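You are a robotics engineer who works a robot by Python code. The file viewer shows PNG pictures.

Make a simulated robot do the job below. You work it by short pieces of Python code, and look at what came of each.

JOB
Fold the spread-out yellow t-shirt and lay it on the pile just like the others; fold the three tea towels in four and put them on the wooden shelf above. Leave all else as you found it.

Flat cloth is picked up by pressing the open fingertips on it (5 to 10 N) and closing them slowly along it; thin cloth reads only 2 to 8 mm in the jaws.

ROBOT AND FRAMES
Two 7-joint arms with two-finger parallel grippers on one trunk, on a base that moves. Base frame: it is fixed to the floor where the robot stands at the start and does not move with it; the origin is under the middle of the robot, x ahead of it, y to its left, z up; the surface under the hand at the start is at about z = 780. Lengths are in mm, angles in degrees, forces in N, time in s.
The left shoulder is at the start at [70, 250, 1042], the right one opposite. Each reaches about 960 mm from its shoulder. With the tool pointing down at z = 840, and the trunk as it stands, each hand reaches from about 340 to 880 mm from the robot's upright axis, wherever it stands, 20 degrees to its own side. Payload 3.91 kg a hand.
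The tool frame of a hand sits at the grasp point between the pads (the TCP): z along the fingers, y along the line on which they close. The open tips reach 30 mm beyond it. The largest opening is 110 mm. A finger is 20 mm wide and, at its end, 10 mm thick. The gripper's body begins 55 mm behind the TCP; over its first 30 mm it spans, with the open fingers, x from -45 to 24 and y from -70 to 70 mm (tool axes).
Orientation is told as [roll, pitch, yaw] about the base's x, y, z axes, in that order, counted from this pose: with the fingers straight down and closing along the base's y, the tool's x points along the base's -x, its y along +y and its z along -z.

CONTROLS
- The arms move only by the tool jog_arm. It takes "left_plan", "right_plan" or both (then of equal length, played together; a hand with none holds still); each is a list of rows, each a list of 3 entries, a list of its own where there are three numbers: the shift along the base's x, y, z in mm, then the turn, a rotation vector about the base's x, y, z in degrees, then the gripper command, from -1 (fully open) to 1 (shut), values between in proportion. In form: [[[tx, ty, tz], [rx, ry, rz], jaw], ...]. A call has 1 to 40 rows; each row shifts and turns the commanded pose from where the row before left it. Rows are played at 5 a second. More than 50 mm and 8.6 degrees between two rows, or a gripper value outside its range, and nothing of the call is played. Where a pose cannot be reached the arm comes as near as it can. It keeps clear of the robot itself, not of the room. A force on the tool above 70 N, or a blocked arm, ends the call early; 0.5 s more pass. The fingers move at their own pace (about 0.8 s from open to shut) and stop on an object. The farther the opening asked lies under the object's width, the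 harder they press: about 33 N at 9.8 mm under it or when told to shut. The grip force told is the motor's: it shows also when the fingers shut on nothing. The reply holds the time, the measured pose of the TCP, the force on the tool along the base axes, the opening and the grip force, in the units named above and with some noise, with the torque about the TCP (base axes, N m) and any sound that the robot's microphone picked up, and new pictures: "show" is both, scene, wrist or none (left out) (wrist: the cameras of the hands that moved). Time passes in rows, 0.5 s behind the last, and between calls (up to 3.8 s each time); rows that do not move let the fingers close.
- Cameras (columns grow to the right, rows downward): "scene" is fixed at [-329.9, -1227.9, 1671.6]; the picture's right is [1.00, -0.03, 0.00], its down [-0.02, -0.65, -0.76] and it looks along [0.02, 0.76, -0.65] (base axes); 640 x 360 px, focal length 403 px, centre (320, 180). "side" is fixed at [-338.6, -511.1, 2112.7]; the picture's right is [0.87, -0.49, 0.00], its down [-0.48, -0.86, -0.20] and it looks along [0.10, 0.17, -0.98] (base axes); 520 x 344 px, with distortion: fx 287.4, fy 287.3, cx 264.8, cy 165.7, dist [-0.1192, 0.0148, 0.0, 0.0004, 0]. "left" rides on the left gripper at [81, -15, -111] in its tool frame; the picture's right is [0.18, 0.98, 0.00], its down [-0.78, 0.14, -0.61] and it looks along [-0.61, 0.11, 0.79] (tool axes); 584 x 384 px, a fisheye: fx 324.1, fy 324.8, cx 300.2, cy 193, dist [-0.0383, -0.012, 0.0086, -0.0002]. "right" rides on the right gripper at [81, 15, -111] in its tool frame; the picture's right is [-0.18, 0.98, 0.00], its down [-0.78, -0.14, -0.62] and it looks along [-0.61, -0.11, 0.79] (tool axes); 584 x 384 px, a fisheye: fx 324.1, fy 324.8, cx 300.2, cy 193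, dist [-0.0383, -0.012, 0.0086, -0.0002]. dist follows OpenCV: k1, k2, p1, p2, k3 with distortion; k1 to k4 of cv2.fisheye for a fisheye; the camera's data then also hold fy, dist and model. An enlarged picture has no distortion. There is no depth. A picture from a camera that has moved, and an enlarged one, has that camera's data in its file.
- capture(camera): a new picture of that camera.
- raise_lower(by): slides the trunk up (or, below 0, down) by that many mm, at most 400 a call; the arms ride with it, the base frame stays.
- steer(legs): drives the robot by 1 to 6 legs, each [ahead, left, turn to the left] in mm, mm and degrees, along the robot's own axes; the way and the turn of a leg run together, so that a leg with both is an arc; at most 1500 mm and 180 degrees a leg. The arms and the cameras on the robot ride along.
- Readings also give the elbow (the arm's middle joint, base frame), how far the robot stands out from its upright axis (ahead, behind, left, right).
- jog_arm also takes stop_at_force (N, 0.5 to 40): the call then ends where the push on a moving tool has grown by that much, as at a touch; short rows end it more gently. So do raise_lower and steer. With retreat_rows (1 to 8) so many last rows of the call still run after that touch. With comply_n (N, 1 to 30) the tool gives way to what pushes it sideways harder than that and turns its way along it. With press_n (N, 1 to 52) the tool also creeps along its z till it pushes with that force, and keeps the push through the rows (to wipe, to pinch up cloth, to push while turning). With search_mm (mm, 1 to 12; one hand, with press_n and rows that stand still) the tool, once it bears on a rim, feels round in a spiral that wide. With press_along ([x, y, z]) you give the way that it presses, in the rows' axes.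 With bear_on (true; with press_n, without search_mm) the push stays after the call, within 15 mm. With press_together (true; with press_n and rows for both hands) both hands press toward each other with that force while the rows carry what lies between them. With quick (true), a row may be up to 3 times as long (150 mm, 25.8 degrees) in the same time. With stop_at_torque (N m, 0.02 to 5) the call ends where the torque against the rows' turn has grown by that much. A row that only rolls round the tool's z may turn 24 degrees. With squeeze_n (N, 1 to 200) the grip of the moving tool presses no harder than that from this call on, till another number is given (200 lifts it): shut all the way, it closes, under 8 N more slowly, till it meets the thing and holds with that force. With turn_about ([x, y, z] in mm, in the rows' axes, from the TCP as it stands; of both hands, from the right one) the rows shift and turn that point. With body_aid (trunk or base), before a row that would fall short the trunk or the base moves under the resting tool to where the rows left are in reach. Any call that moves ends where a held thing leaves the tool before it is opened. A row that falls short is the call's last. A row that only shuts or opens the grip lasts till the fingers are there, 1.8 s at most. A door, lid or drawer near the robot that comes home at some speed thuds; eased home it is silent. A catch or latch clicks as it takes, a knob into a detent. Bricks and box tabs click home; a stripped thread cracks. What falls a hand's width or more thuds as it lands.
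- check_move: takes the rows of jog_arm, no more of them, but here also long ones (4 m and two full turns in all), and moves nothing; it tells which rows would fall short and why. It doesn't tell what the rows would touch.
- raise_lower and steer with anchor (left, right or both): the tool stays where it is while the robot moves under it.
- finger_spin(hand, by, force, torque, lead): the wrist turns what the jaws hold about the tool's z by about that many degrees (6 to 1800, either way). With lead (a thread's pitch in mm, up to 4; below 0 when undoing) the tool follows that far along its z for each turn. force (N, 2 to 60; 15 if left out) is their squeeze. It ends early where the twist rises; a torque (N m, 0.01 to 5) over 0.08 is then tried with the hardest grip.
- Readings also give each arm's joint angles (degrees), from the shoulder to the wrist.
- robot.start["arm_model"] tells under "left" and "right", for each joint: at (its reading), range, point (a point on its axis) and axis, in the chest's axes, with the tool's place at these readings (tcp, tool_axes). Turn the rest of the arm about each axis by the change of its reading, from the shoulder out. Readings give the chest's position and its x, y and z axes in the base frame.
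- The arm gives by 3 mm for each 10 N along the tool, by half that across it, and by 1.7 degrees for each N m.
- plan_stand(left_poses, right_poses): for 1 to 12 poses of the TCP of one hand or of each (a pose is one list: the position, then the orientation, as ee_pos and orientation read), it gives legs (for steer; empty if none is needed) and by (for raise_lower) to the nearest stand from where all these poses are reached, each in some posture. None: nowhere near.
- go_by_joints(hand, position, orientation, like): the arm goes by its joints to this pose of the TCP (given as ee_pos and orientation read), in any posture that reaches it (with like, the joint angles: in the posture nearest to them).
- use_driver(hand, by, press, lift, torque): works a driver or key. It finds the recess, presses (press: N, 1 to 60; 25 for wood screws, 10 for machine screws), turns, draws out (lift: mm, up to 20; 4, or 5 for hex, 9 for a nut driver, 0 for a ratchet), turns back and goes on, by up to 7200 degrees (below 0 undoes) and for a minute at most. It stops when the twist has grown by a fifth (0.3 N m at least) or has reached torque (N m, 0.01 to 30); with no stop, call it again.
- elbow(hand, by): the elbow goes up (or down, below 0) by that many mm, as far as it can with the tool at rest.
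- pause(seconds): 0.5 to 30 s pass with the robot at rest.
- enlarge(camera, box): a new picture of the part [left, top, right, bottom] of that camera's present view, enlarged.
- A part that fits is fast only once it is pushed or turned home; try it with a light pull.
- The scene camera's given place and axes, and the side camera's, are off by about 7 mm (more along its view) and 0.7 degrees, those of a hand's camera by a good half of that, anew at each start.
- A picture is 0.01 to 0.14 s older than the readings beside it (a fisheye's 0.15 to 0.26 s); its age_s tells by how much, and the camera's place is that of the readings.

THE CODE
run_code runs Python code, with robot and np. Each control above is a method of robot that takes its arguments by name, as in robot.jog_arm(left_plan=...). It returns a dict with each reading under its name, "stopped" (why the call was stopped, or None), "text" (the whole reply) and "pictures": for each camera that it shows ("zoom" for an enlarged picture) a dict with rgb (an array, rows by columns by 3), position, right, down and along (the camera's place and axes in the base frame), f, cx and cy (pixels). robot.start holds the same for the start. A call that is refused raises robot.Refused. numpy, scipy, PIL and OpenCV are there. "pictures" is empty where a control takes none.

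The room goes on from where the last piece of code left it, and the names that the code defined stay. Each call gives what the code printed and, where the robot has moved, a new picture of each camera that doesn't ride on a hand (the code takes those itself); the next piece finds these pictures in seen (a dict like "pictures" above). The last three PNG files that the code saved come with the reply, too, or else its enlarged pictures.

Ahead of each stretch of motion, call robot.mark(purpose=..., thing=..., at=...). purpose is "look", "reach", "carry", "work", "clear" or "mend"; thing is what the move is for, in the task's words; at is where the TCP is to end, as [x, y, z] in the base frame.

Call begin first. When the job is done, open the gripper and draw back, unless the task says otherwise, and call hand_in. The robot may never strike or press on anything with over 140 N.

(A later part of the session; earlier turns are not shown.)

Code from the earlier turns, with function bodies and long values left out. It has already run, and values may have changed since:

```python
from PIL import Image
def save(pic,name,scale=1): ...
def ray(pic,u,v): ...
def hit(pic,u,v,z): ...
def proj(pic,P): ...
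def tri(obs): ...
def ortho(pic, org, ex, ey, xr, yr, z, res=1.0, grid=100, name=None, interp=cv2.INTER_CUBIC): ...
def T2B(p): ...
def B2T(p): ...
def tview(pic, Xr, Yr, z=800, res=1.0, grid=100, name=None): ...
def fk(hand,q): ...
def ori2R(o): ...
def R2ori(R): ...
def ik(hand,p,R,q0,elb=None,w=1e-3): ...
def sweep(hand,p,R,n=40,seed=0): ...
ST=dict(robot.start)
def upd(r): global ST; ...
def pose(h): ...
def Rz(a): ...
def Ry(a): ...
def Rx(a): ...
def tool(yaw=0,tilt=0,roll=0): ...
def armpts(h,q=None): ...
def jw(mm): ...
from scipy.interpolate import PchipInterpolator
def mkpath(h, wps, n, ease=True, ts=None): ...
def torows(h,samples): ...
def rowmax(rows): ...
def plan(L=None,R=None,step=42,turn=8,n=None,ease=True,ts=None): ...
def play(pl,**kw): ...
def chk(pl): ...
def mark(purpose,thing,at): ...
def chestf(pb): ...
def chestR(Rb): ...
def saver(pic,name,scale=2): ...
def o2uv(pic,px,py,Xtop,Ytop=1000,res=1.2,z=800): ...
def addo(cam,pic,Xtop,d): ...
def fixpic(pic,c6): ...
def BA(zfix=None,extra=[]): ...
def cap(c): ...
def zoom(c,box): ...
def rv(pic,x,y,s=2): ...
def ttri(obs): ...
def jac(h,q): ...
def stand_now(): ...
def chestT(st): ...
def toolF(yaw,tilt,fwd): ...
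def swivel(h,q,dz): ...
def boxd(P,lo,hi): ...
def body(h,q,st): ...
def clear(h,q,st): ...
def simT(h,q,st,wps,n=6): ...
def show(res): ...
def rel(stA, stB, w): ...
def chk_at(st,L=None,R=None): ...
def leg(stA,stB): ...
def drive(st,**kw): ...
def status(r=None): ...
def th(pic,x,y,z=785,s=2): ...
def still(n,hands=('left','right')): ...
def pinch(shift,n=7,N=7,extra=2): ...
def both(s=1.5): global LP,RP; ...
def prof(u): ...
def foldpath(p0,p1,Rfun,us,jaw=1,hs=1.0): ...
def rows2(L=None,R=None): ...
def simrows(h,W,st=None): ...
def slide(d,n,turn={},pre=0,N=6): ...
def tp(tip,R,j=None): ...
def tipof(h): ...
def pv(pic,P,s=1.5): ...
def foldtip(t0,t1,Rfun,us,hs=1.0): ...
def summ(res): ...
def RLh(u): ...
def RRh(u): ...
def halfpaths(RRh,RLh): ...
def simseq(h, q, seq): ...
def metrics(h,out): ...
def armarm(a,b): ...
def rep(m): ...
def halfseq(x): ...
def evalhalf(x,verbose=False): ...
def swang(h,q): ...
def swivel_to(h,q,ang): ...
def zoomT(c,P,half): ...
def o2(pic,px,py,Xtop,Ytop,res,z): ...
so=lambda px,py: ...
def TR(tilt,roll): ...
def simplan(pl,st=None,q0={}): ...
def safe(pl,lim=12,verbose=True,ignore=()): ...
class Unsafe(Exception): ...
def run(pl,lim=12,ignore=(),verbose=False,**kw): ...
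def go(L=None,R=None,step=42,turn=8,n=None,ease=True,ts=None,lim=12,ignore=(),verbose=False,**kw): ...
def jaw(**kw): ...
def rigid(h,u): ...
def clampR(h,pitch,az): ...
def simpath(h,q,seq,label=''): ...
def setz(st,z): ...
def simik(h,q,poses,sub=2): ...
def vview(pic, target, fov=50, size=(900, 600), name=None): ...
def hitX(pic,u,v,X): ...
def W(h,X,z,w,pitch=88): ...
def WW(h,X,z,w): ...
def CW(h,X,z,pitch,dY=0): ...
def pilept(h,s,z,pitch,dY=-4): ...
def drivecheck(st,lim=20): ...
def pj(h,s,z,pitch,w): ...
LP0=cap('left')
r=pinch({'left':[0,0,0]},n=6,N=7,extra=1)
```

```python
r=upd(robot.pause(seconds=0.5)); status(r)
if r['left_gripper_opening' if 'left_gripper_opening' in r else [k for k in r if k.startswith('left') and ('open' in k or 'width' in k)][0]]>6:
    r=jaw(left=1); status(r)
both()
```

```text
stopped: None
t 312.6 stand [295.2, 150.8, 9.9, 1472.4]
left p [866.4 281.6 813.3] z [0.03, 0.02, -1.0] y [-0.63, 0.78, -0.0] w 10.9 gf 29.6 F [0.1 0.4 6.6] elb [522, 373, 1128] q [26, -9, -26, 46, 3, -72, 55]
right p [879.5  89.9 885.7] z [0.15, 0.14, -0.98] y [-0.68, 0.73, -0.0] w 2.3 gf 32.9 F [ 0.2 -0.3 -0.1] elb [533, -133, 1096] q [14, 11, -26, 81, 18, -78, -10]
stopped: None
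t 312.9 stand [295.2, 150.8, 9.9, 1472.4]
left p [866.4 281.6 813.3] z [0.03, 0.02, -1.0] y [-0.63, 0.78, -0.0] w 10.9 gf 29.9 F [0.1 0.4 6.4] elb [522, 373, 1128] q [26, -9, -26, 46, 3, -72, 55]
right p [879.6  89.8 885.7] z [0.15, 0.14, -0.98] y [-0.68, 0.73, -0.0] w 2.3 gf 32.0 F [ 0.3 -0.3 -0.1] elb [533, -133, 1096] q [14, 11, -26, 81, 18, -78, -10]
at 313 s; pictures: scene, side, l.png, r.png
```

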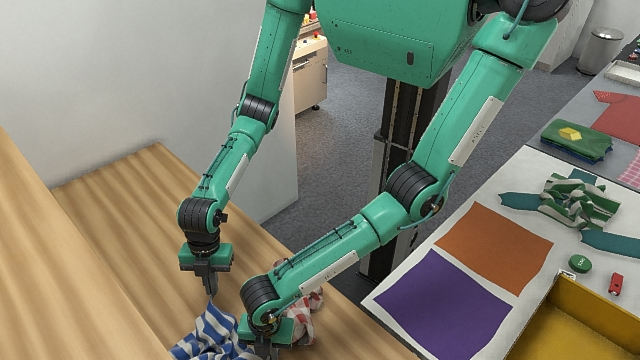

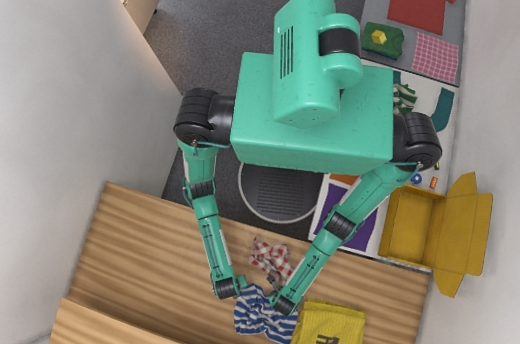

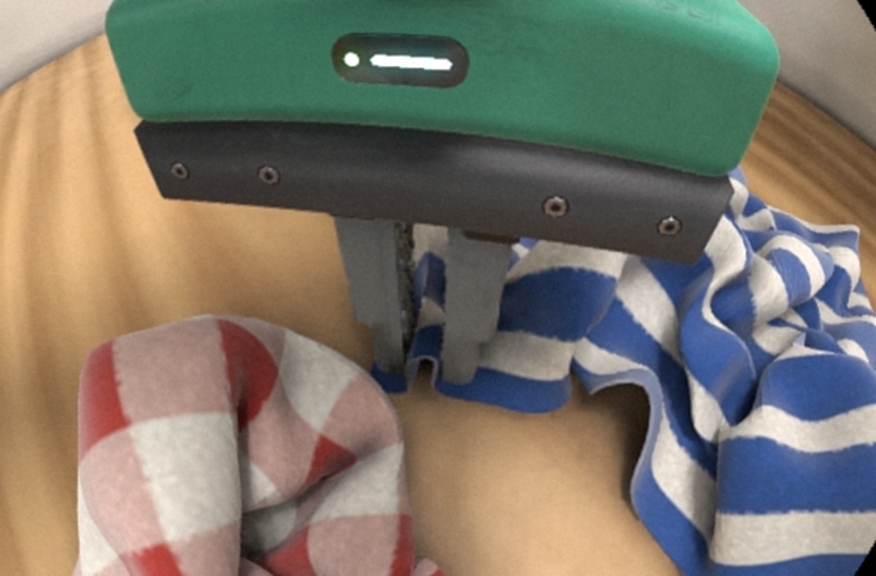

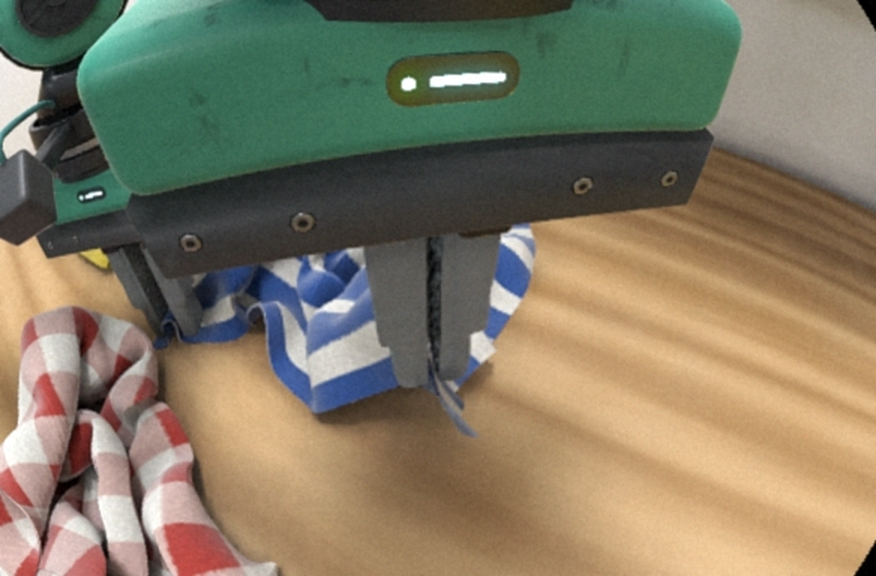

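```python
mark('carry','blue striped tea towel',[885,280,930])
r=go(L=[tp([869,283,815],tool(37,3)),tp([885,283,900],tool(10,10))],R=[tp([885,90,865],tool(43,12)),tp([885,55,900],tool(45,12))]); status(r)
both()
```

```text
stopped: None
t 314.6 stand [295.2, 150.8, 9.9, 1472.4]
left p [878.9 282.5 926.1] z [0.17, 0.03, -0.98] y [-0.17, 0.99, 0.0] w 11.2 gf 31.1 F [-0.1 -0.1 -0.5] elb [498, 415, 1114] q [24, -2, -33, 72, 6, -85, 32]
right p [881.6  50.6 929. ] z [0.14, 0.15, -0.98] y [-0.71, 0.7, 0.0] w 2.3 gf 33.0 F [ 0.1  0.1 -0.2] elb [532, -168, 1102] q [14, 16, -23, 89, 23, -84, -13]
at 316 s; pictures: scene, side, l.png, r.png
```

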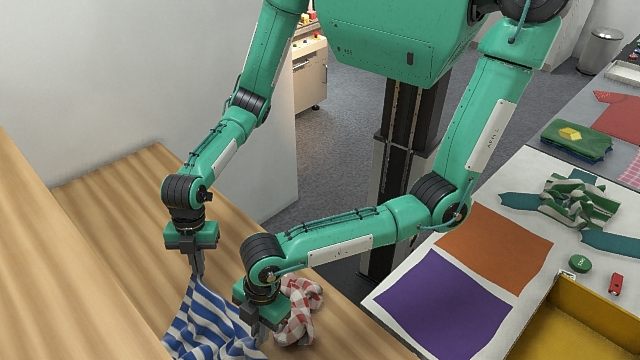

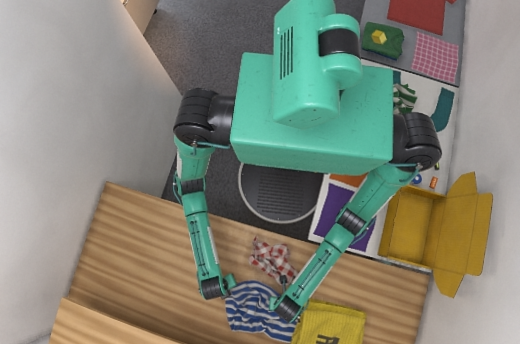

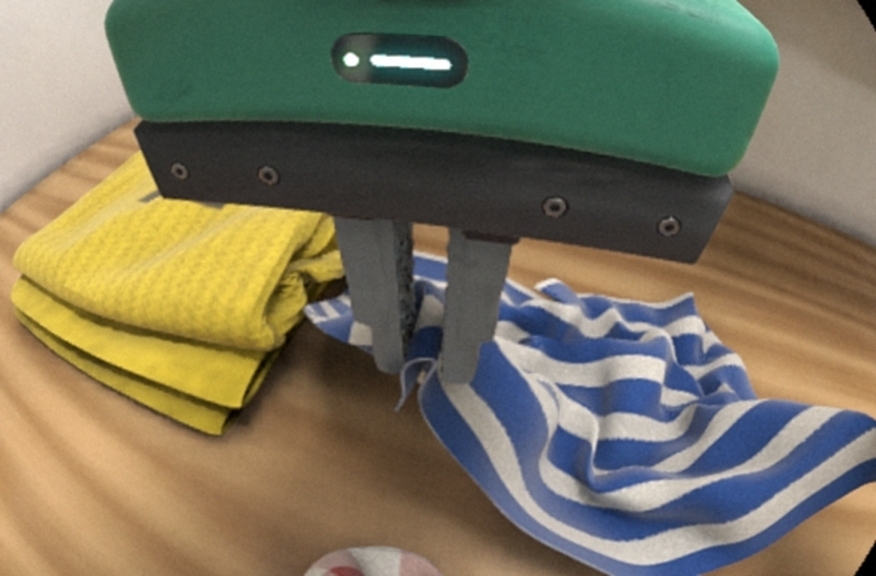

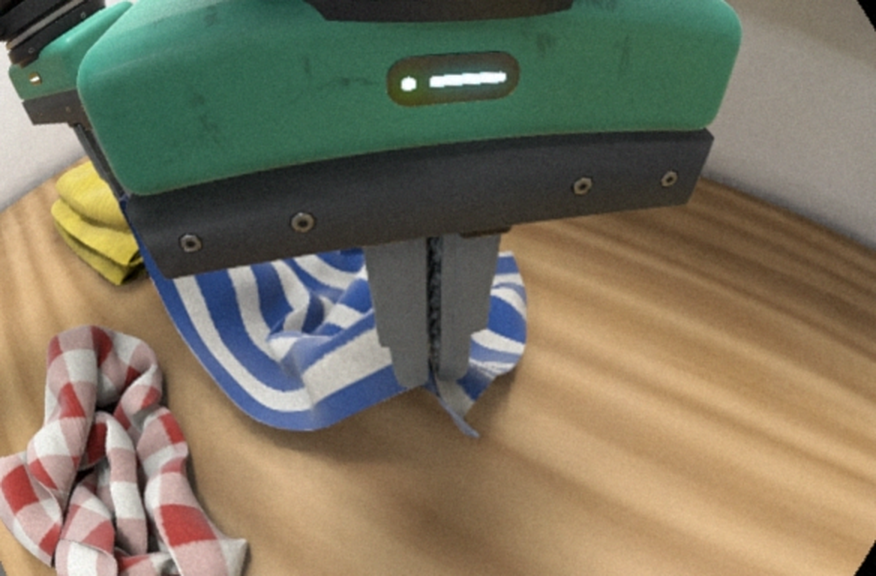

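```python
zl=zoom('left',[0,0,330,200]); zr=zoom('right',[270,60,520,260])
saver(zl,'zl.png',1.5) ; saver(zr,'zr.png',1.5)
```

```text
at 316 s; pictures: zl.png, zr.png
```

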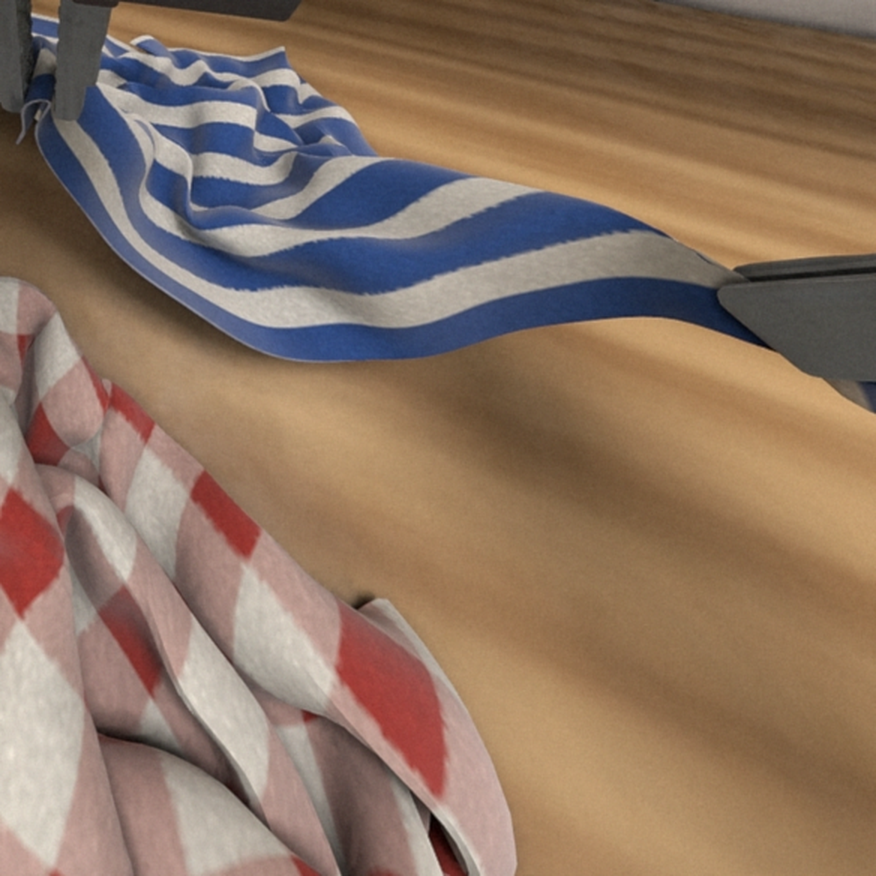

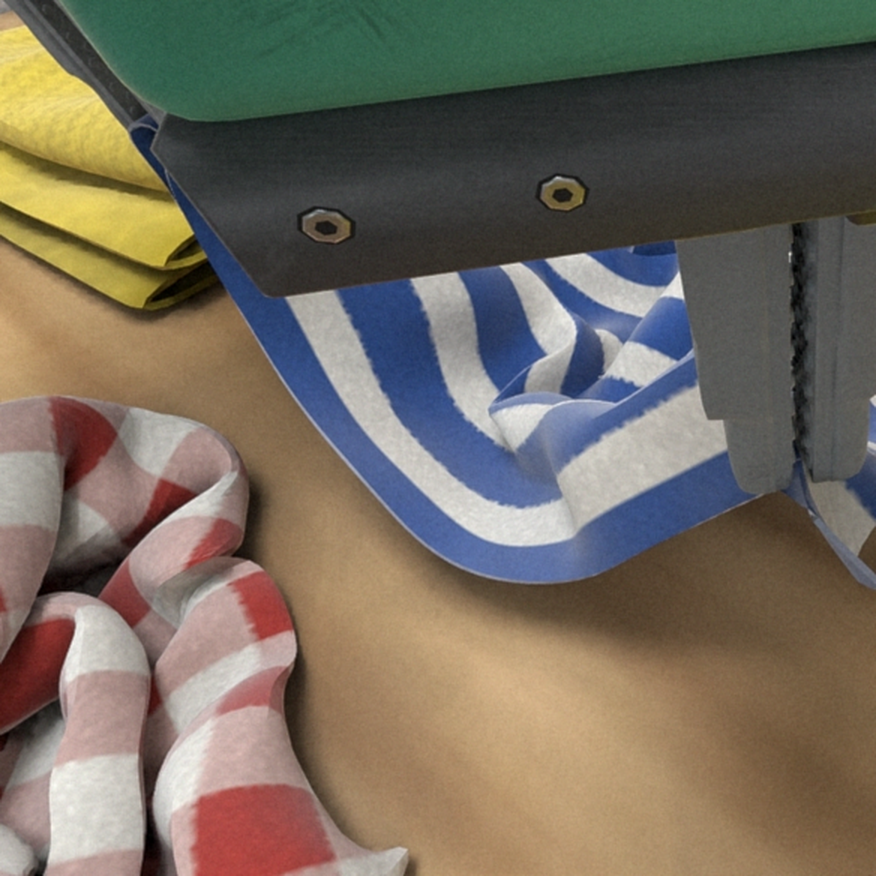

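```python
def curve3(pa,ca,pb,cb,sa=1.5,sb=1.5,rot=(True,True)):
    def dens(c,n=200):
        c=np.array(c,float); d=np.r_[0,np.cumsum(np.linalg.norm(np.diff(c,axis=0),axis=1))]; t=np.linspace(0,d[-1],n)
        return PchipInterpolator(d,c)(t)
    fa=(lambda p:ray(*rv(pa,*p,sa))) if rot[0] else (lambda p:ray(pa,p[0]/sa,p[1]/sa))
    fb=(lambda p:ray(*rv(pb,*p,sb))) if rot[1] else (lambda p:ray(pb,p[0]/sb,p[1]/sb))
    A=[fa(p) for p in dens(ca,14)]; B=[fb(p) for p in dens(cb)]
    for oa,da in A:
        es=[];ps=[]
        for ob,db in B:
            n=np.cross(da,db); es.append((ob-oa)@n/np.linalg.norm(n)); t=np.linalg.lstsq(np.c_[da,-db],ob-oa,rcond=None)[0]; ps.append(B2T(oa+t[0]*da))
        es=np.array(es); idx=np.where(es[:-1]*es[1:]<0)[0]
        if len(idx)==0: idx=[np.argmin(abs(es))]
        print([ (np.round(ps[i]).astype(int).tolist(),round(es[i],1)) for i in idx])
curve3(zl,[(36,135),(50,170),(100,238),(160,287),(220,330),(280,359),(350,362),(430,356),(520,330),(640,317),(700,326),(770,348)],zr,[(132,135),(165,185),(215,270),(280,378),(350,465),(420,540),(480,577),(540,583),(600,573),(680,530),(760,495)])
```

```text
[([871, 283, 885], np.float64(0.3))]
[([867, 267, 855], np.float64(0.7)), ([1050, 299, 491], np.float64(-0.4))]
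[([862, 244, 833], np.float64(0.4)), ([948, 235, 626], np.float64(-1.1))]
[([859, 217, 818], np.float64(0.4)), ([900, 198, 709], np.float64(-0.0))]
[([858, 189, 800], np.float64(0.2)), ([868, 180, 770], np.float64(-0.4))]
[([853, 165, 802], np.float64(3.9))]
[([849, 156, 836], np.float64(0.1)), ([856, 145, 816], np.float64(-0.4))]
[([844, 155, 872], np.float64(0.1)), ([864, 123, 822], np.float64(-0.5))]
[([841, 156, 898], np.float64(0.1)), ([872, 105, 833], np.float64(-0.0))]
[([841, 157, 918], np.float64(0.3)), ([880, 91, 847], np.float64(-0.7))]
[([841, 155, 930], np.float64(0.2)), ([885, 79, 859], np.float64(-0.3))]
[([840, 153, 939], np.float64(0.3)), ([888, 69, 870], np.float64(-0.1))]
[([839, 149, 943], np.float64(0.1))]
[([838, 143, 945], np.float64(0.2)), ([880, 59, 886], np.float64(-0.3))]
at 316 s; pictures: none, as the robot has not moved
```

```python
def frame(phi): d=Rz(phi)@[1,0,0]; e=Rz(phi)@[0,1,0]; return d,e
def pairpose(O,phi,s,hh,sep,off,fwd,yl,yr,zt=783):
    d,e=frame(phi); c=np.array([O[0],O[1],zt+hh])+s*d+off*e
    return tp(c+e*sep/2,Rz(phi)@toolF(yl,0,fwd)),tp(c-e*sep/2,Rz(phi)@toolF(yr,0,fwd))
phi=-25; O=np.array([772,-118.]); S1=stand_now()
for S2,f0 in [((120,70,-12,1472),40),((120,70,-12,1472),50),((120,50,-14,1472),45)]:
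    seq=[(-30,335,f0),(30,265,f0),(175,125,30),(100,95,25),(12,2,8)]
    W=[pairpose(O,phi,s,hh,300,-20,f,0,45) for s,hh,f in seq]
    M=[]
    for i,h in enumerate(('left','right')):
        w0=rel(S2,S1,W[0][i]); print(np.round(w0[0]))
        M.append(simpath(h,np.array(ST[h+'_joint angles']),[(S1,*pose(h)),(S1,*w0[:2]),(S2,*W[0][i][:2])],'lift'))
        simpath(h,M[-1]['q'],[(S2,*w[i][:2]) for w in W],'lay')
    print(armarm(*M))
```

```text
[ 928.  352. 1141.]
lift left {'err': np.float64(0.3), 'cl': {}, 'jm': [89, 24, 114, 41, 155, 30, 142]} [27, 10, -31, 101, 9, -81, 21] sw 22
lay left {'err': np.float64(42.2), 'cl': {}, 'jm': [94, 11, 115, 4, 146, 41, 152]} [50, -11, -29, 7, 18, -49, 4] sw 19
[ 912.   52. 1141.]
lift right {'err': np.float64(0.1), 'cl': {}, 'jm': [79, 40, 119, 27, 146, 22, 162]} [18, 19, -28, 115, -1, -92, -2] sw 27
lay right {'err': np.float64(0.3), 'cl': {}, 'jm': [85, 30, 119, 36, 148, 30, 157]} [30, 7, -28, 47, 16, -65, -15] sw 25
165.43598363036818
[ 924.  352. 1138.]
lift left {'err': np.float64(0.2), 'cl': {}, 'jm': [87, 24, 113, 38, 159, 32, 141]} [22, 13, -32, 104, 4, -70, 24] sw 24
lay left {'err': np.float64(45.8), 'cl': {}, 'jm': [90, 12, 113, 4, 143, 52, 148]} [50, -10, -32, 7, 21, -49, 4] sw 22
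[ 908.   53. 1138.]
lift right {'err': np.float64(0.1), 'cl': {}, 'jm': [78, 40, 118, 25, 146, 32, 162]} [13, 19, -29, 117, -11, -83, 0] sw 26
lay right {'err': np.float64(0.3), 'cl': {}, 'jm': [80, 31, 118, 35, 148, 39, 157]} [30, 8, -28, 47, 16, -65, -15] sw 26
165.44180455690199
[ 911.  392. 1140.]
lift left {'err': np.float64(0.2), 'cl': {}, 'jm': [87, 24, 114, 35, 155, 30, 141]} [22, 15, -28, 106, 9, -76, 22] sw 25
lay left {'err': np.float64(44.1), 'cl': {}, 'jm': [90, 16, 114, 9, 142, 46, 151]} [48, -6, -32, 11, 22, -50, 4] sw 24
[ 905.   92. 1140.]
lift right {'err': np.float64(0.2), 'cl': {}, 'jm': [79, 39, 114, 27, 147, 26, 162]} [17, 16, -32, 115, -8, -88, -1] sw 25
lay right {'err': np.float64(0.3), 'cl': {}, 'jm': [84, 27, 115, 37, 149, 33, 158]} [31, 4, -30, 45, 15, -64, -14] sw 24
165.46019464820512
at 316 s; pictures: none, as the robot has not moved
```

```python
for phi,O,S2,f0 in [(-20,(772,-118),(200,40,-12,1472),42),(-20,(772,-118),(220,30,-10,1472),45),(-15,(760,-130),(200,25,-10,1472),42)]:
    seq=[(-30,335,f0),(30,265,f0),(175,125,35),(100,95,28),(12,2,10)]
    W=[pairpose(O,phi,s,hh,300,-20,f,0,45) for s,hh,f in seq]
    M=[]; print(phi,S2)
    for i,h in enumerate(('left','right')):
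        w0=rel(S2,S1,W[0][i]); print(np.round(w0[0]))
        M.append(simpath(h,np.array(ST[h+'_joint angles']),[(S1,*pose(h)),(S1,*w0[:2]),(S2,*W[0][i][:2])],'lift'))
        simpath(h,M[-1]['q'],[(S2,*w[i][:2]) for w in W],'lay')
```

```text
-20 (200, 40, -12, 1472)
[ 830.  346. 1141.]
lift left {'err': np.float64(0.3), 'cl': {}, 'jm': [81, 25, 113, 24, 160, 28, 140]} [16, 14, -33, 118, 1, -86, 29] sw 21
lay left {'err': np.float64(0.3), 'cl': {}, 'jm': [82, 23, 112, 33, 151, 35, 143]} [27, 2, -35, 51, 13, -64, 20] sw 21
[ 840.   46. 1141.]
lift right {'err': np.float64(0.3), 'cl': {}, 'jm': [74, 41, 118, 16, 146, 23, 162]} [9, 22, -29, 127, -3, -91, -3] sw 27
lay right {'err': np.float64(0.3), 'cl': {}, 'jm': [75, 36, 116, 24, 149, 31, 159]} [18, 13, -31, 66, 15, -68, -13] sw 28
-20 (220, 30, -10, 1472)
[ 814.  330. 1140.]
lift left {'err': np.float64(0.2), 'cl': {}, 'jm': [78, 25, 111, 22, 160, 29, 140]} [13, 14, -35, 121, -2, -83, 30] sw 21
lay left {'err': np.float64(0.3), 'cl': {}, 'jm': [80, 23, 110, 31, 151, 38, 142]} [25, 2, -37, 55, 13, -66, 21] sw 22
[ 813.   30. 1140.]
lift right {'err': np.float64(0.3), 'cl': {}, 'jm': [68, 41, 118, 12, 146, 25, 163]} [3, 24, -28, 132, -8, -89, -1] sw 27
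lay right {'err': np.float64(0.2), 'cl': {}, 'jm': [70, 38, 117, 20, 149, 33, 162]} [14, 15, -30, 72, 15, -69, -10] sw 30
-15 (200, 25, -10, 1472)
[ 814.  321. 1141.]
lift left {'err': np.float64(0.3), 'cl': {}, 'jm': [80, 24, 110, 23, 158, 25, 138]} [14, 11, -36, 120, -5, -89, 33] sw 19
lay left {'err': np.float64(0.3), 'cl': {}, 'jm': [81, 23, 111, 32, 153, 32, 138]} [24, 1, -36, 55, 11, -66, 26] sw 20
[ 839.   22. 1141.]
lift right {'err': np.float64(0.2), 'cl': {}, 'jm': [72, 42, 122, 14, 145, 27, 161]} [6, 26, -25, 129, 2, -88, -6] sw 31
lay right {'err': np.float64(0.3), 'cl': {}, 'jm': [73, 38, 116, 23, 147, 34, 155]} [17, 15, -31, 68, 17, -68, -17] sw 31
at 316 s; pictures: none, as the robot has not moved
```

```python
phi=-20; O=np.array([772,-118.]); S2=(190,95,-12,1472)
seq=[(-30,345,42),(30,265,42),(175,125,35),(100,95,28),(12,2,10)]
W=[pairpose(O,phi,s,hh,298,-20,f,0,45) for s,hh,f in seq]
w0=[rel(S2,S1,W[0][i]) for i in (0,1)]
for i,h in enumerate(('left','right')):
    m=simpath(h,np.array(ST[h+'_joint angles']),[(S1,*pose(h)),(S1,*w0[i][:2]),(S2,*W[0][i][:2])],'lift')
    simpath(h,m['q'],[(S2,*w[i][:2]) for w in W],'lay'); print(w0[i][0]+30*w0[i][1][:,2])
mark('carry','blue striped tea towel',w0[0][0])
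midL=tp([885,280,1000],toolF(4,0,24)); midR=tp([880,5,1000],toolF(45,0,24))
r=go(L=[midL,w0[0]],R=[midR,w0[1]],step=36,verbose=True); status(r)
both()
```

```text
lift left {'err': np.float64(0.2), 'cl': {}, 'jm': [86, 23, 110, 30, 160, 26, 139]} [21, 7, -37, 112, -3, -88, 31] sw 19
lay left {'err': np.float64(0.2), 'cl': {}, 'jm': [87, 15, 110, 31, 153, 35, 141]} [33, -6, -36, 39, 11, -60, 22] sw 18
[ 880.4  298.2 1128.4]
lift right {'err': np.float64(0.3), 'cl': {}, 'jm': [74, 42, 124, 17, 145, 26, 161]} [9, 27, -22, 126, 4, -88, -6] sw 32
lay right {'err': np.float64(0.2), 'cl': {}, 'jm': [76, 38, 119, 26, 145, 34, 153]} [20, 15, -28, 62, 19, -66, -19] sw 31
[ 890.2    0.3 1128.4]
left {'err': np.float64(0.2), 'cl': {'chest': 46}, 'jm': [86, 21, 110, 31, 159, 27, 140]} qend [21, 7, -37, 113, -3, -88, 31]
right {'err': np.float64(0.1), 'cl': {}, 'jm': [74, 40, 124, 18, 142, 26, 159]} qend [10, 27, -22, 126, 5, -89, -6]
arm-arm 113
stopped: None
t 318.0 stand [295.2, 150.8, 9.9, 1472.4]
left p [ 860.8  297.8 1151.2] z [0.67, 0.02, -0.74] y [-0.04, 1.0, -0.0] w 11.3 gf 31.1 F [-0.1 -0.6 -1. ] elb [466, 473, 1105] q [20, 7, -37, 113, -3, -88, 31]
right p [ 870.1   -0.7 1151.2] z [0.67, 0.02, -0.74] y [-0.55, 0.69, -0.47] w 2.3 gf 33.1 F [ 0.5  0.5 -0.4] elb [515, -244, 1122] q [10, 27, -22, 126, 5, -89, -6]
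at 319 s; pictures: scene, side, l.png, r.png
```

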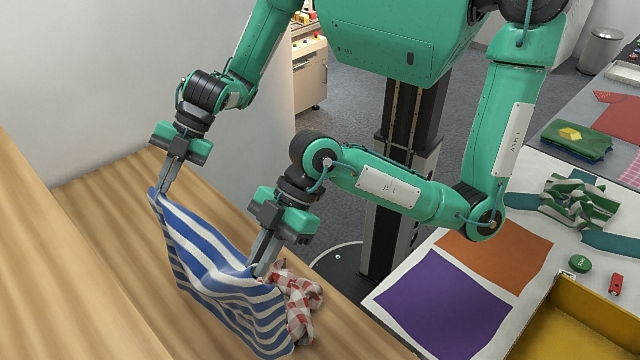

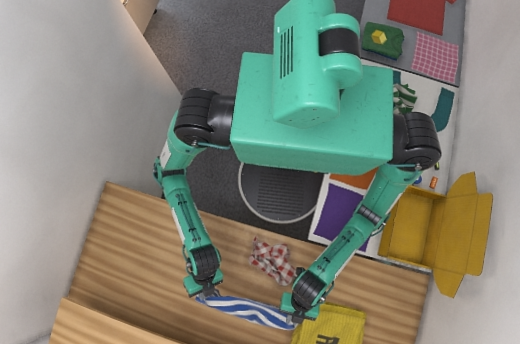

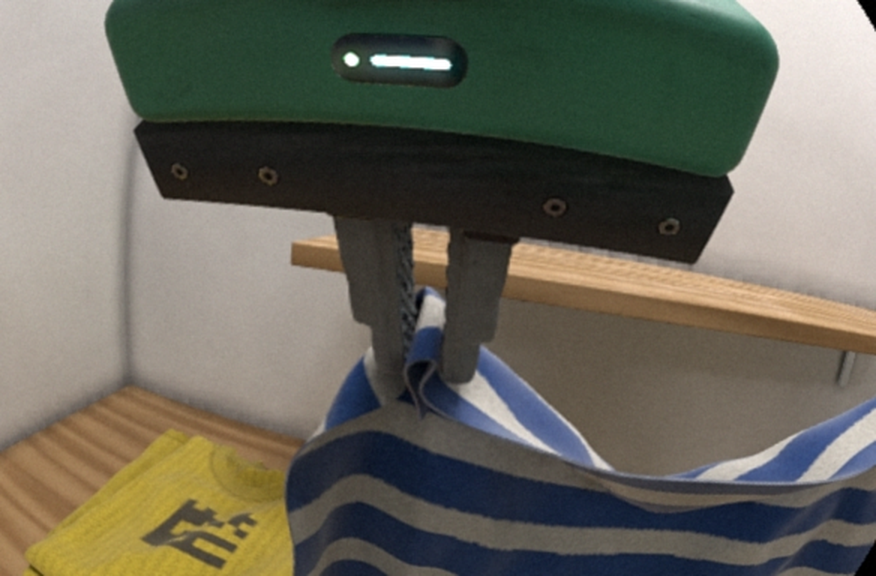

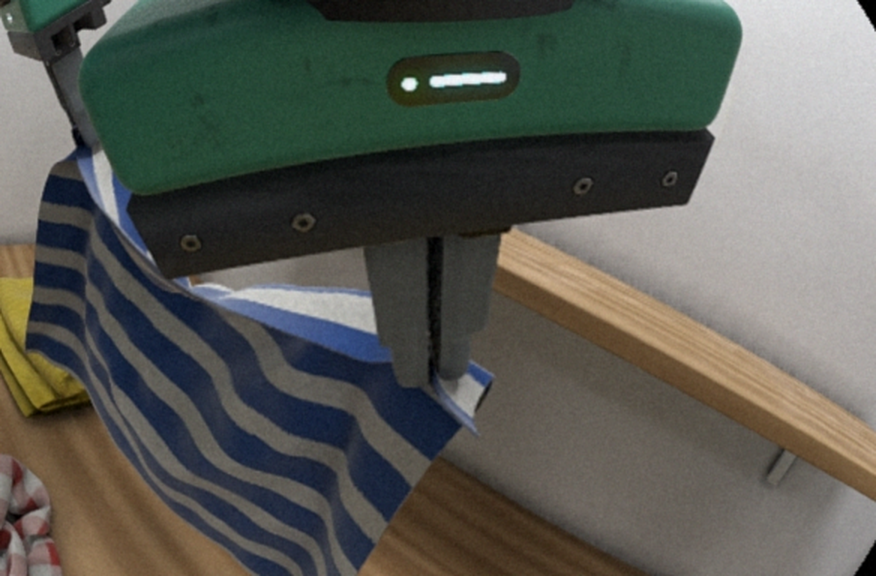

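```python
zs=zoom('scene',[120,160,340,360]); save(zs,'zs.png',1.5)
zc=zoom('side',[170,260,330,344]); save(zc,'zc.png',1.5)
zr=zoom('right',[270,0,584,300]); saver(zr,'zr.png',1.5)
```

```text
at 322 s; pictures: zs.png, zc.png, zr.png
```

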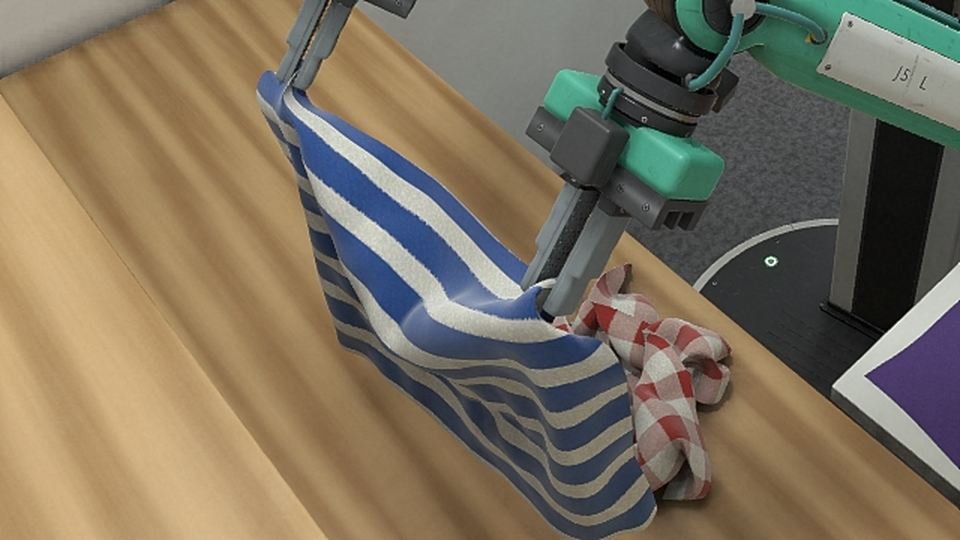

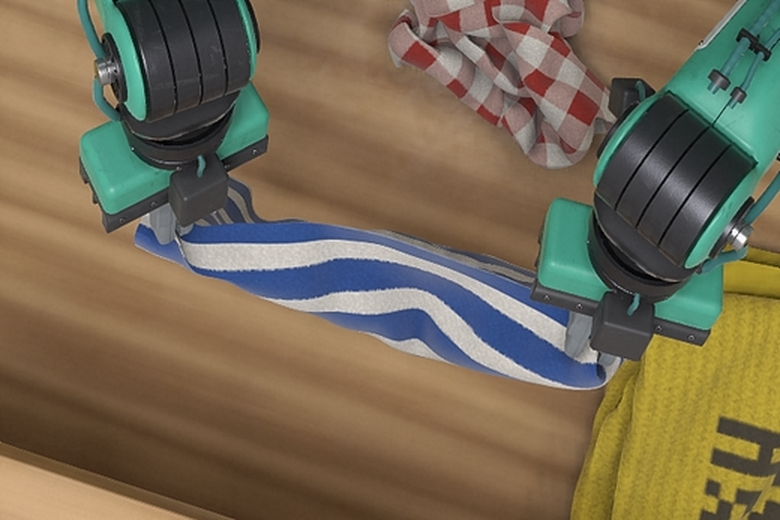

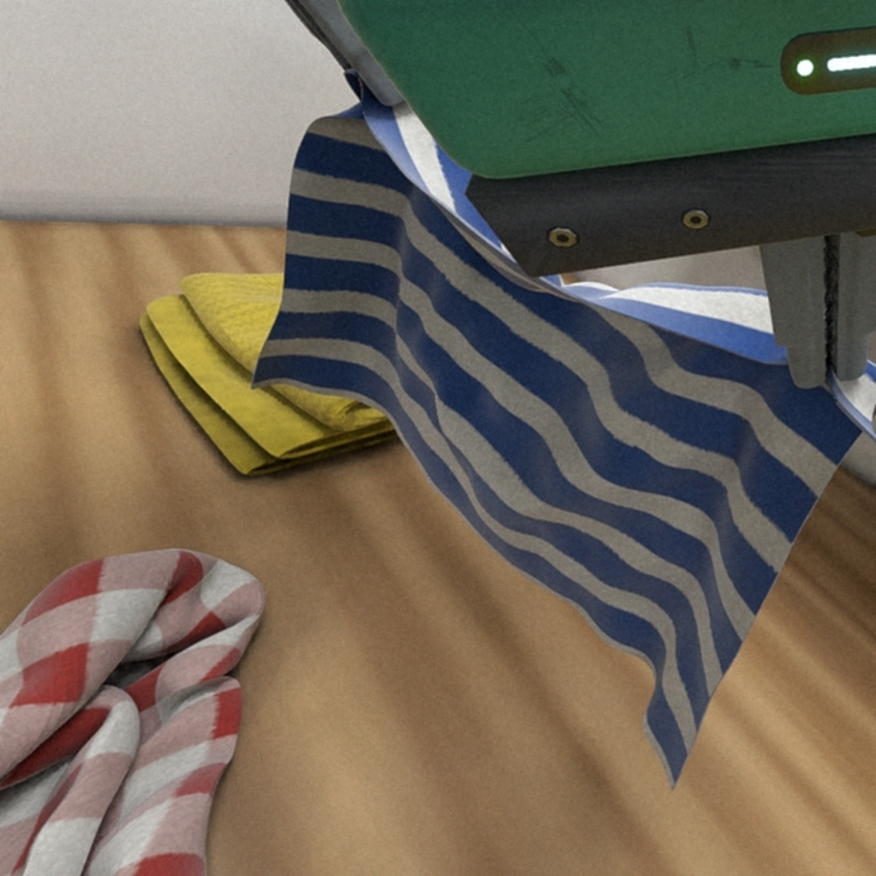

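```python
print('lower right',ttri([(zs,339/1.5,343/1.5),rv(zr,673,789,1.5)]))
print('lower left',ttri([(zs,656/1.5,508/1.5),rv(zr,252,386,1.5)]))
curve3(zs,[(300,90),(340,120),(400,155),(450,195),(490,235),(525,265)],zc,[(182,228),(230,224),(290,222),(340,226),(400,240),(470,270),(540,300)],rot=(False,False))
```

```text
lower right (array([936.3,  -1.5, 829.3]), array([3.4, 3.4]))
lower left (array([858.7, 351.1, 906.6]), array([1.4, 1.4]))
[([895, 10, 1122], np.float64(0.4))]
[([891, 25, 1115], np.float64(0.2))]
[([887, 40, 1109], np.float64(0.4))]
[([882, 57, 1105], np.float64(0.9))]
[([877, 74, 1103], np.float64(0.9))]
[([873, 94, 1102], np.float64(0.3))]
[([870, 112, 1101], np.float64(0.4))]
[([868, 131, 1099], np.float64(0.8))]
[([867, 151, 1099], np.float64(0.7))]
[([868, 172, 1101], np.float64(0.4))]
[([870, 193, 1103], np.float64(0.6))]
[([871, 214, 1105], np.float64(0.6))]
[([872, 234, 1109], np.float64(0.6))]
[([873, 254, 1113], np.float64(0.6))]
at 322 s; pictures: none, as the robot has not moved
```

```python
curve3(zs,[(339,343),(400,385),(470,440),(540,510),(575,538),(640,535),(656,508)],zr,[(252,386),(300,384),(350,392),(385,415),(430,480),(500,555),(580,612),(640,655),(656,690),(645,725),(673,789)],rot=(False,True))
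print()
curve3(zs,[(560,330),(600,342),(622,372),(636,420),(645,470),(656,508)],zr,[(365,112),(320,118),(300,135),(288,200),(283,290),(252,386)],rot=(False,True))
zl=zoom('left',[150,0,450,220]); saver(zl,'zl.png',1.5)
```

```text
[([943, 37, 876], np.float64(-0.4)), ([941, 30, 867], np.float64(0.3)), ([935, 7, 837], np.float64(-0.1))]
[([938, 73, 882], np.float64(-0.7))]
[([932, 102, 881], np.float64(-0.8))]
[([926, 130, 879], np.float64(-0.4))]
[([922, 158, 878], np.float64(-0.7))]
[([918, 187, 879], np.float64(-0.1))]
[([917, 216, 881], np.float64(-1.2))]
[([916, 243, 882], np.float64(-1.2))]
[([916, 271, 886], np.float64(-0.9))]
[([916, 299, 891], np.float64(-1.2))]
[([911, 322, 895], np.float64(-0.6))]
[([895, 341, 901], np.float64(-0.6))]
[([880, 355, 900], np.float64(-1.1))]
[([860, 351, 907], np.float64(-0.0))]

[([888, 308, 1111], np.float64(-8.1))]
[([881, 317, 1110], np.float64(0.7))]
[([875, 324, 1105], np.float64(0.1)), ([845, 279, 1028], np.float64(-0.0))]
[([872, 331, 1101], np.float64(0.0)), ([851, 300, 1046], np.float64(-0.1))]
[([873, 342, 1097], np.float64(0.1)), ([855, 317, 1052], np.float64(-0.1))]
[([876, 352, 1095], np.float64(0.3)), ([858, 327, 1049], np.float64(-0.1))]
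[([880, 361, 1093], np.float64(0.3)), ([860, 334, 1040], np.float64(-0.1))]
[([885, 371, 1092], np.float64(0.2)), ([862, 339, 1028], np.float64(-0.1))]
[([891, 380, 1091], np.float64(0.6)), ([864, 344, 1015], np.float64(-0.1))]
[([896, 389, 1090], np.float64(0.3)), ([866, 347, 1000], np.float64(-0.1))]
[([902, 397, 1090], np.float64(0.1)), ([867, 350, 984], np.float64(-0.1))]
[([907, 405, 1089], np.float64(0.6)), ([867, 353, 966], np.float64(-0.0)), ([853, 334, 922], np.float64(0.0))]
[([911, 414, 1087], np.float64(0.2))]
[([915, 422, 1086], np.float64(0.3))]
at 322 s; pictures: zl.png
```

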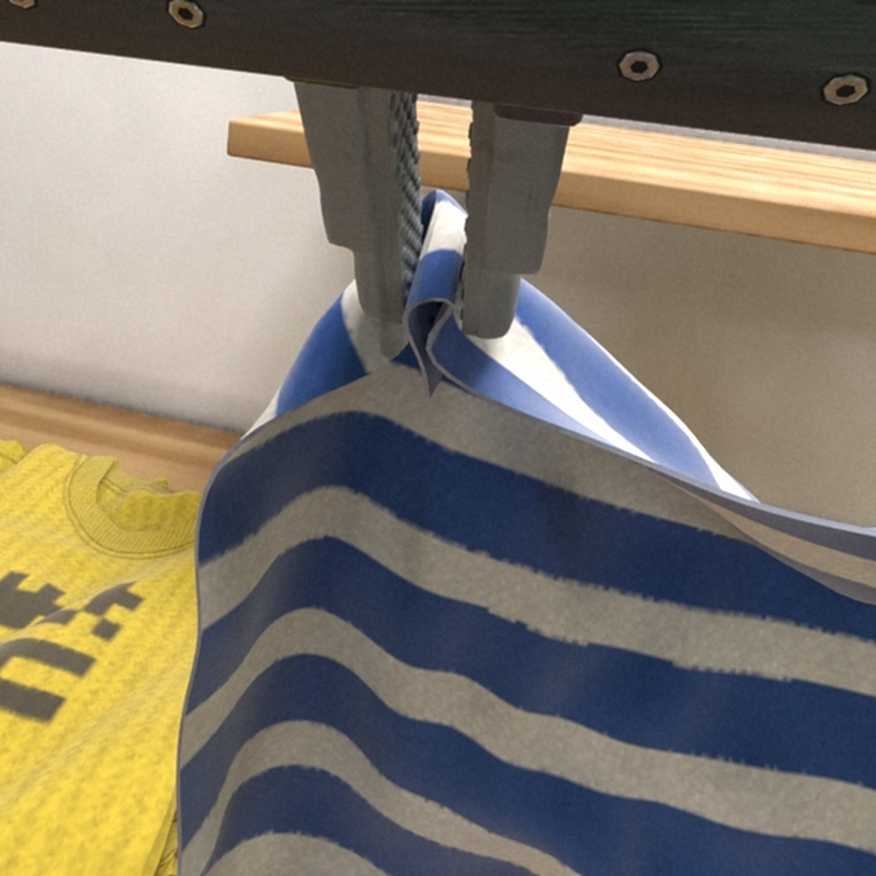

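```python
mark('carry','blue striped tea towel',W[0][0][0])
if drivecheck(S2): r=drive(S2); status(r)
print(tipof('left'),tipof('right'))
```

```text
drive clearance {}
stopped: None
t 323.9 stand [188.8, 94.6, -12.4, 1472.4]
left p [ 769.    19.6 1150.2] z [0.63, -0.23, -0.74] y [0.34, 0.94, 0.0] w 11.4 gf 32.0 F [-0.6 -0.9 -0.9] elb [469, 330, 1105] q [20, 7, -37, 112, -3, -88, 31]
right p [ 666.1 -260.5 1151. ] z [0.63, -0.23, -0.74] y [-0.25, 0.85, -0.47] w 2.2 gf 33.0 F [0.7 0.6 0.5] elb [246, -353, 1122] q [10, 27, -22, 126, 5, -89, -6]
[ 787.8   12.8 1127.9] [ 684.9 -267.4 1128.7]
at 324 s; pictures: scene, side
```

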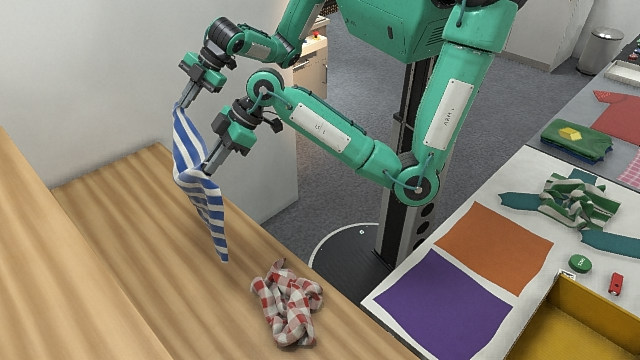

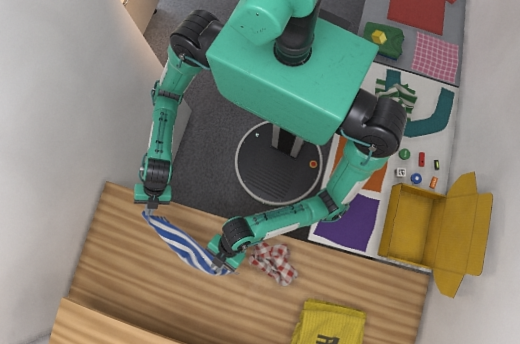

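```python
seq=[(-34,280,42),(-5,230,40),(60,170,36),(130,112,32)]
W=[pairpose(O,phi,s,hh,305,-20,f,0,45) for s,hh,f in seq]
mark('work','blue striped tea towel',W[-1][0][0])
r=go(L=[w[0] for w in W],R=[w[1] for w in W],step=26,verbose=True); status(r)
both()
zs=zoom('scene',[80,140,300,320]); save(zs,'zs.png',1.5)
```

```text
left {'err': np.float64(0.3), 'cl': {}, 'jm': [82, 19, 109, 32, 159, 28, 139]} qend [37, -4, -36, 47, 4, -51, 27]
right {'err': np.float64(0.1), 'cl': {}, 'jm': [70, 41, 119, 18, 154, 27, 158]} qend [25, 18, -28, 69, 10, -57, -14]
arm-arm 164
stopped: None
t 329.2 stand [188.9, 94.6, -12.4, 1472.0]
left p [924.  -32.5 920.6] z [0.5, -0.18, -0.85] y [0.34, 0.94, 0.0] w 11.4 gf 31.4 F [-0.1 -0.6 -0.5] elb [548, 235, 1163] q [37, -4, -36, 47, 4, -51, 27]
right p [ 819.5 -318.4  920.4] z [0.5, -0.18, -0.85] y [-0.32, 0.87, -0.38] w 2.2 gf 32.9 F [ 0.6 -0.3  0.3] elb [354, -312, 1131] q [25, 18, -28, 70, 10, -57, -14]
at 329 s; pictures: scene, side, l.png, r.png, zs.png
```

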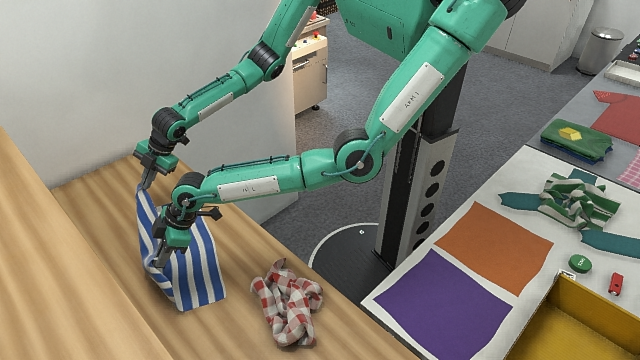

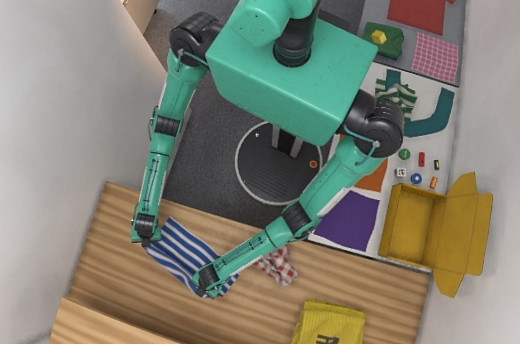

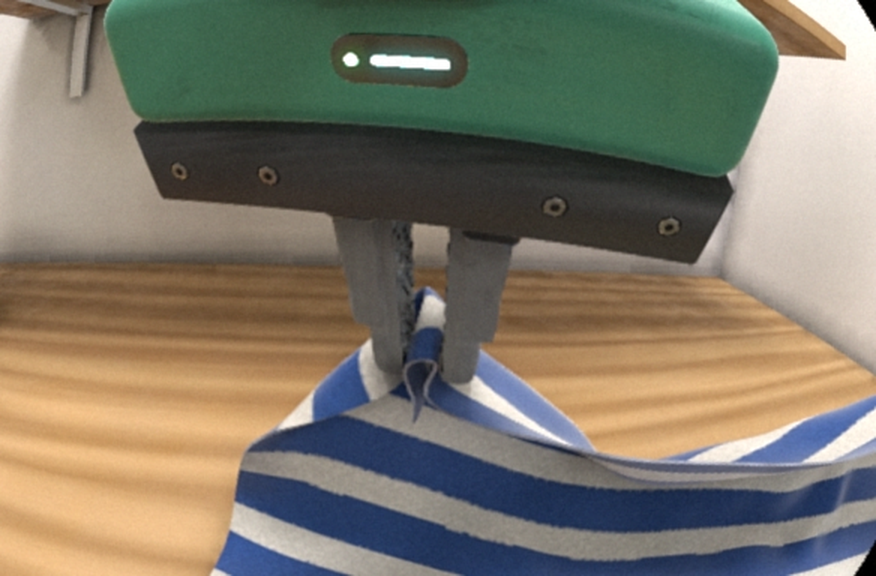

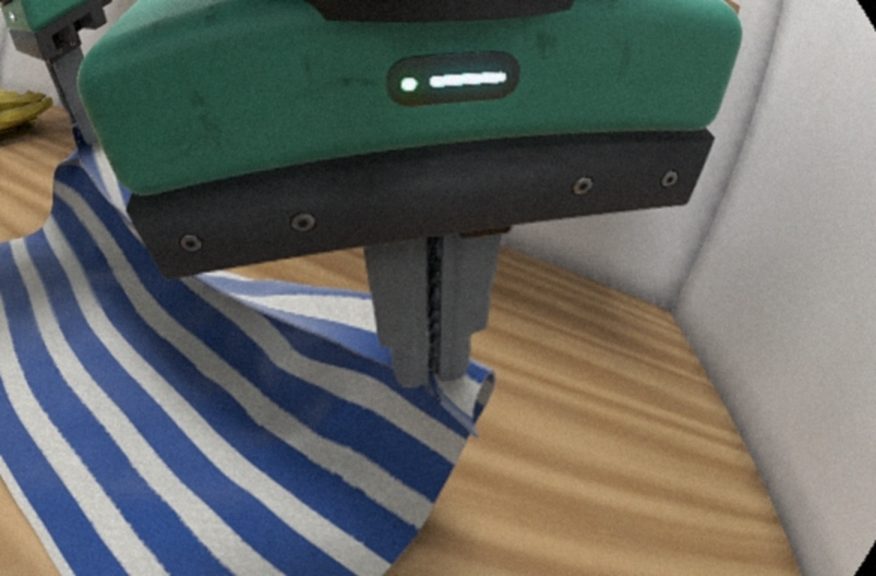

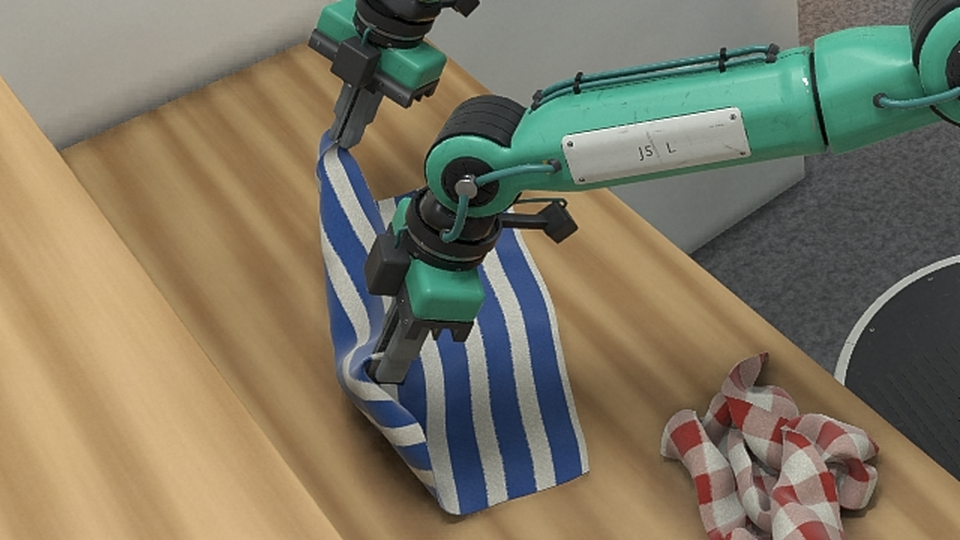

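```python
zc=zoom('side',[120,200,270,310]); save(zc,'zc.png',1.5)
print('near left',B2T(hit(zs,589/1.5,471/1.5,784)), 'fold left',B2T(hit(zs,450/1.5,513/1.5,786)))
a=tview(zc,(650,1050),(-450,150),784,0.7,50); b=tview(zs,(650,1050),(-450,150),784,0.7,50)
im=Image.new('RGB',(a.width,a.height*2)); im.paste(a,(0,0)); im.paste(b,(0,a.height)); im.save('a.png')
```

```text
near left [854.5  79.9 784. ] fold left [957.8  32.9 786. ]
at 329 s; pictures: zc.png, a.png
```

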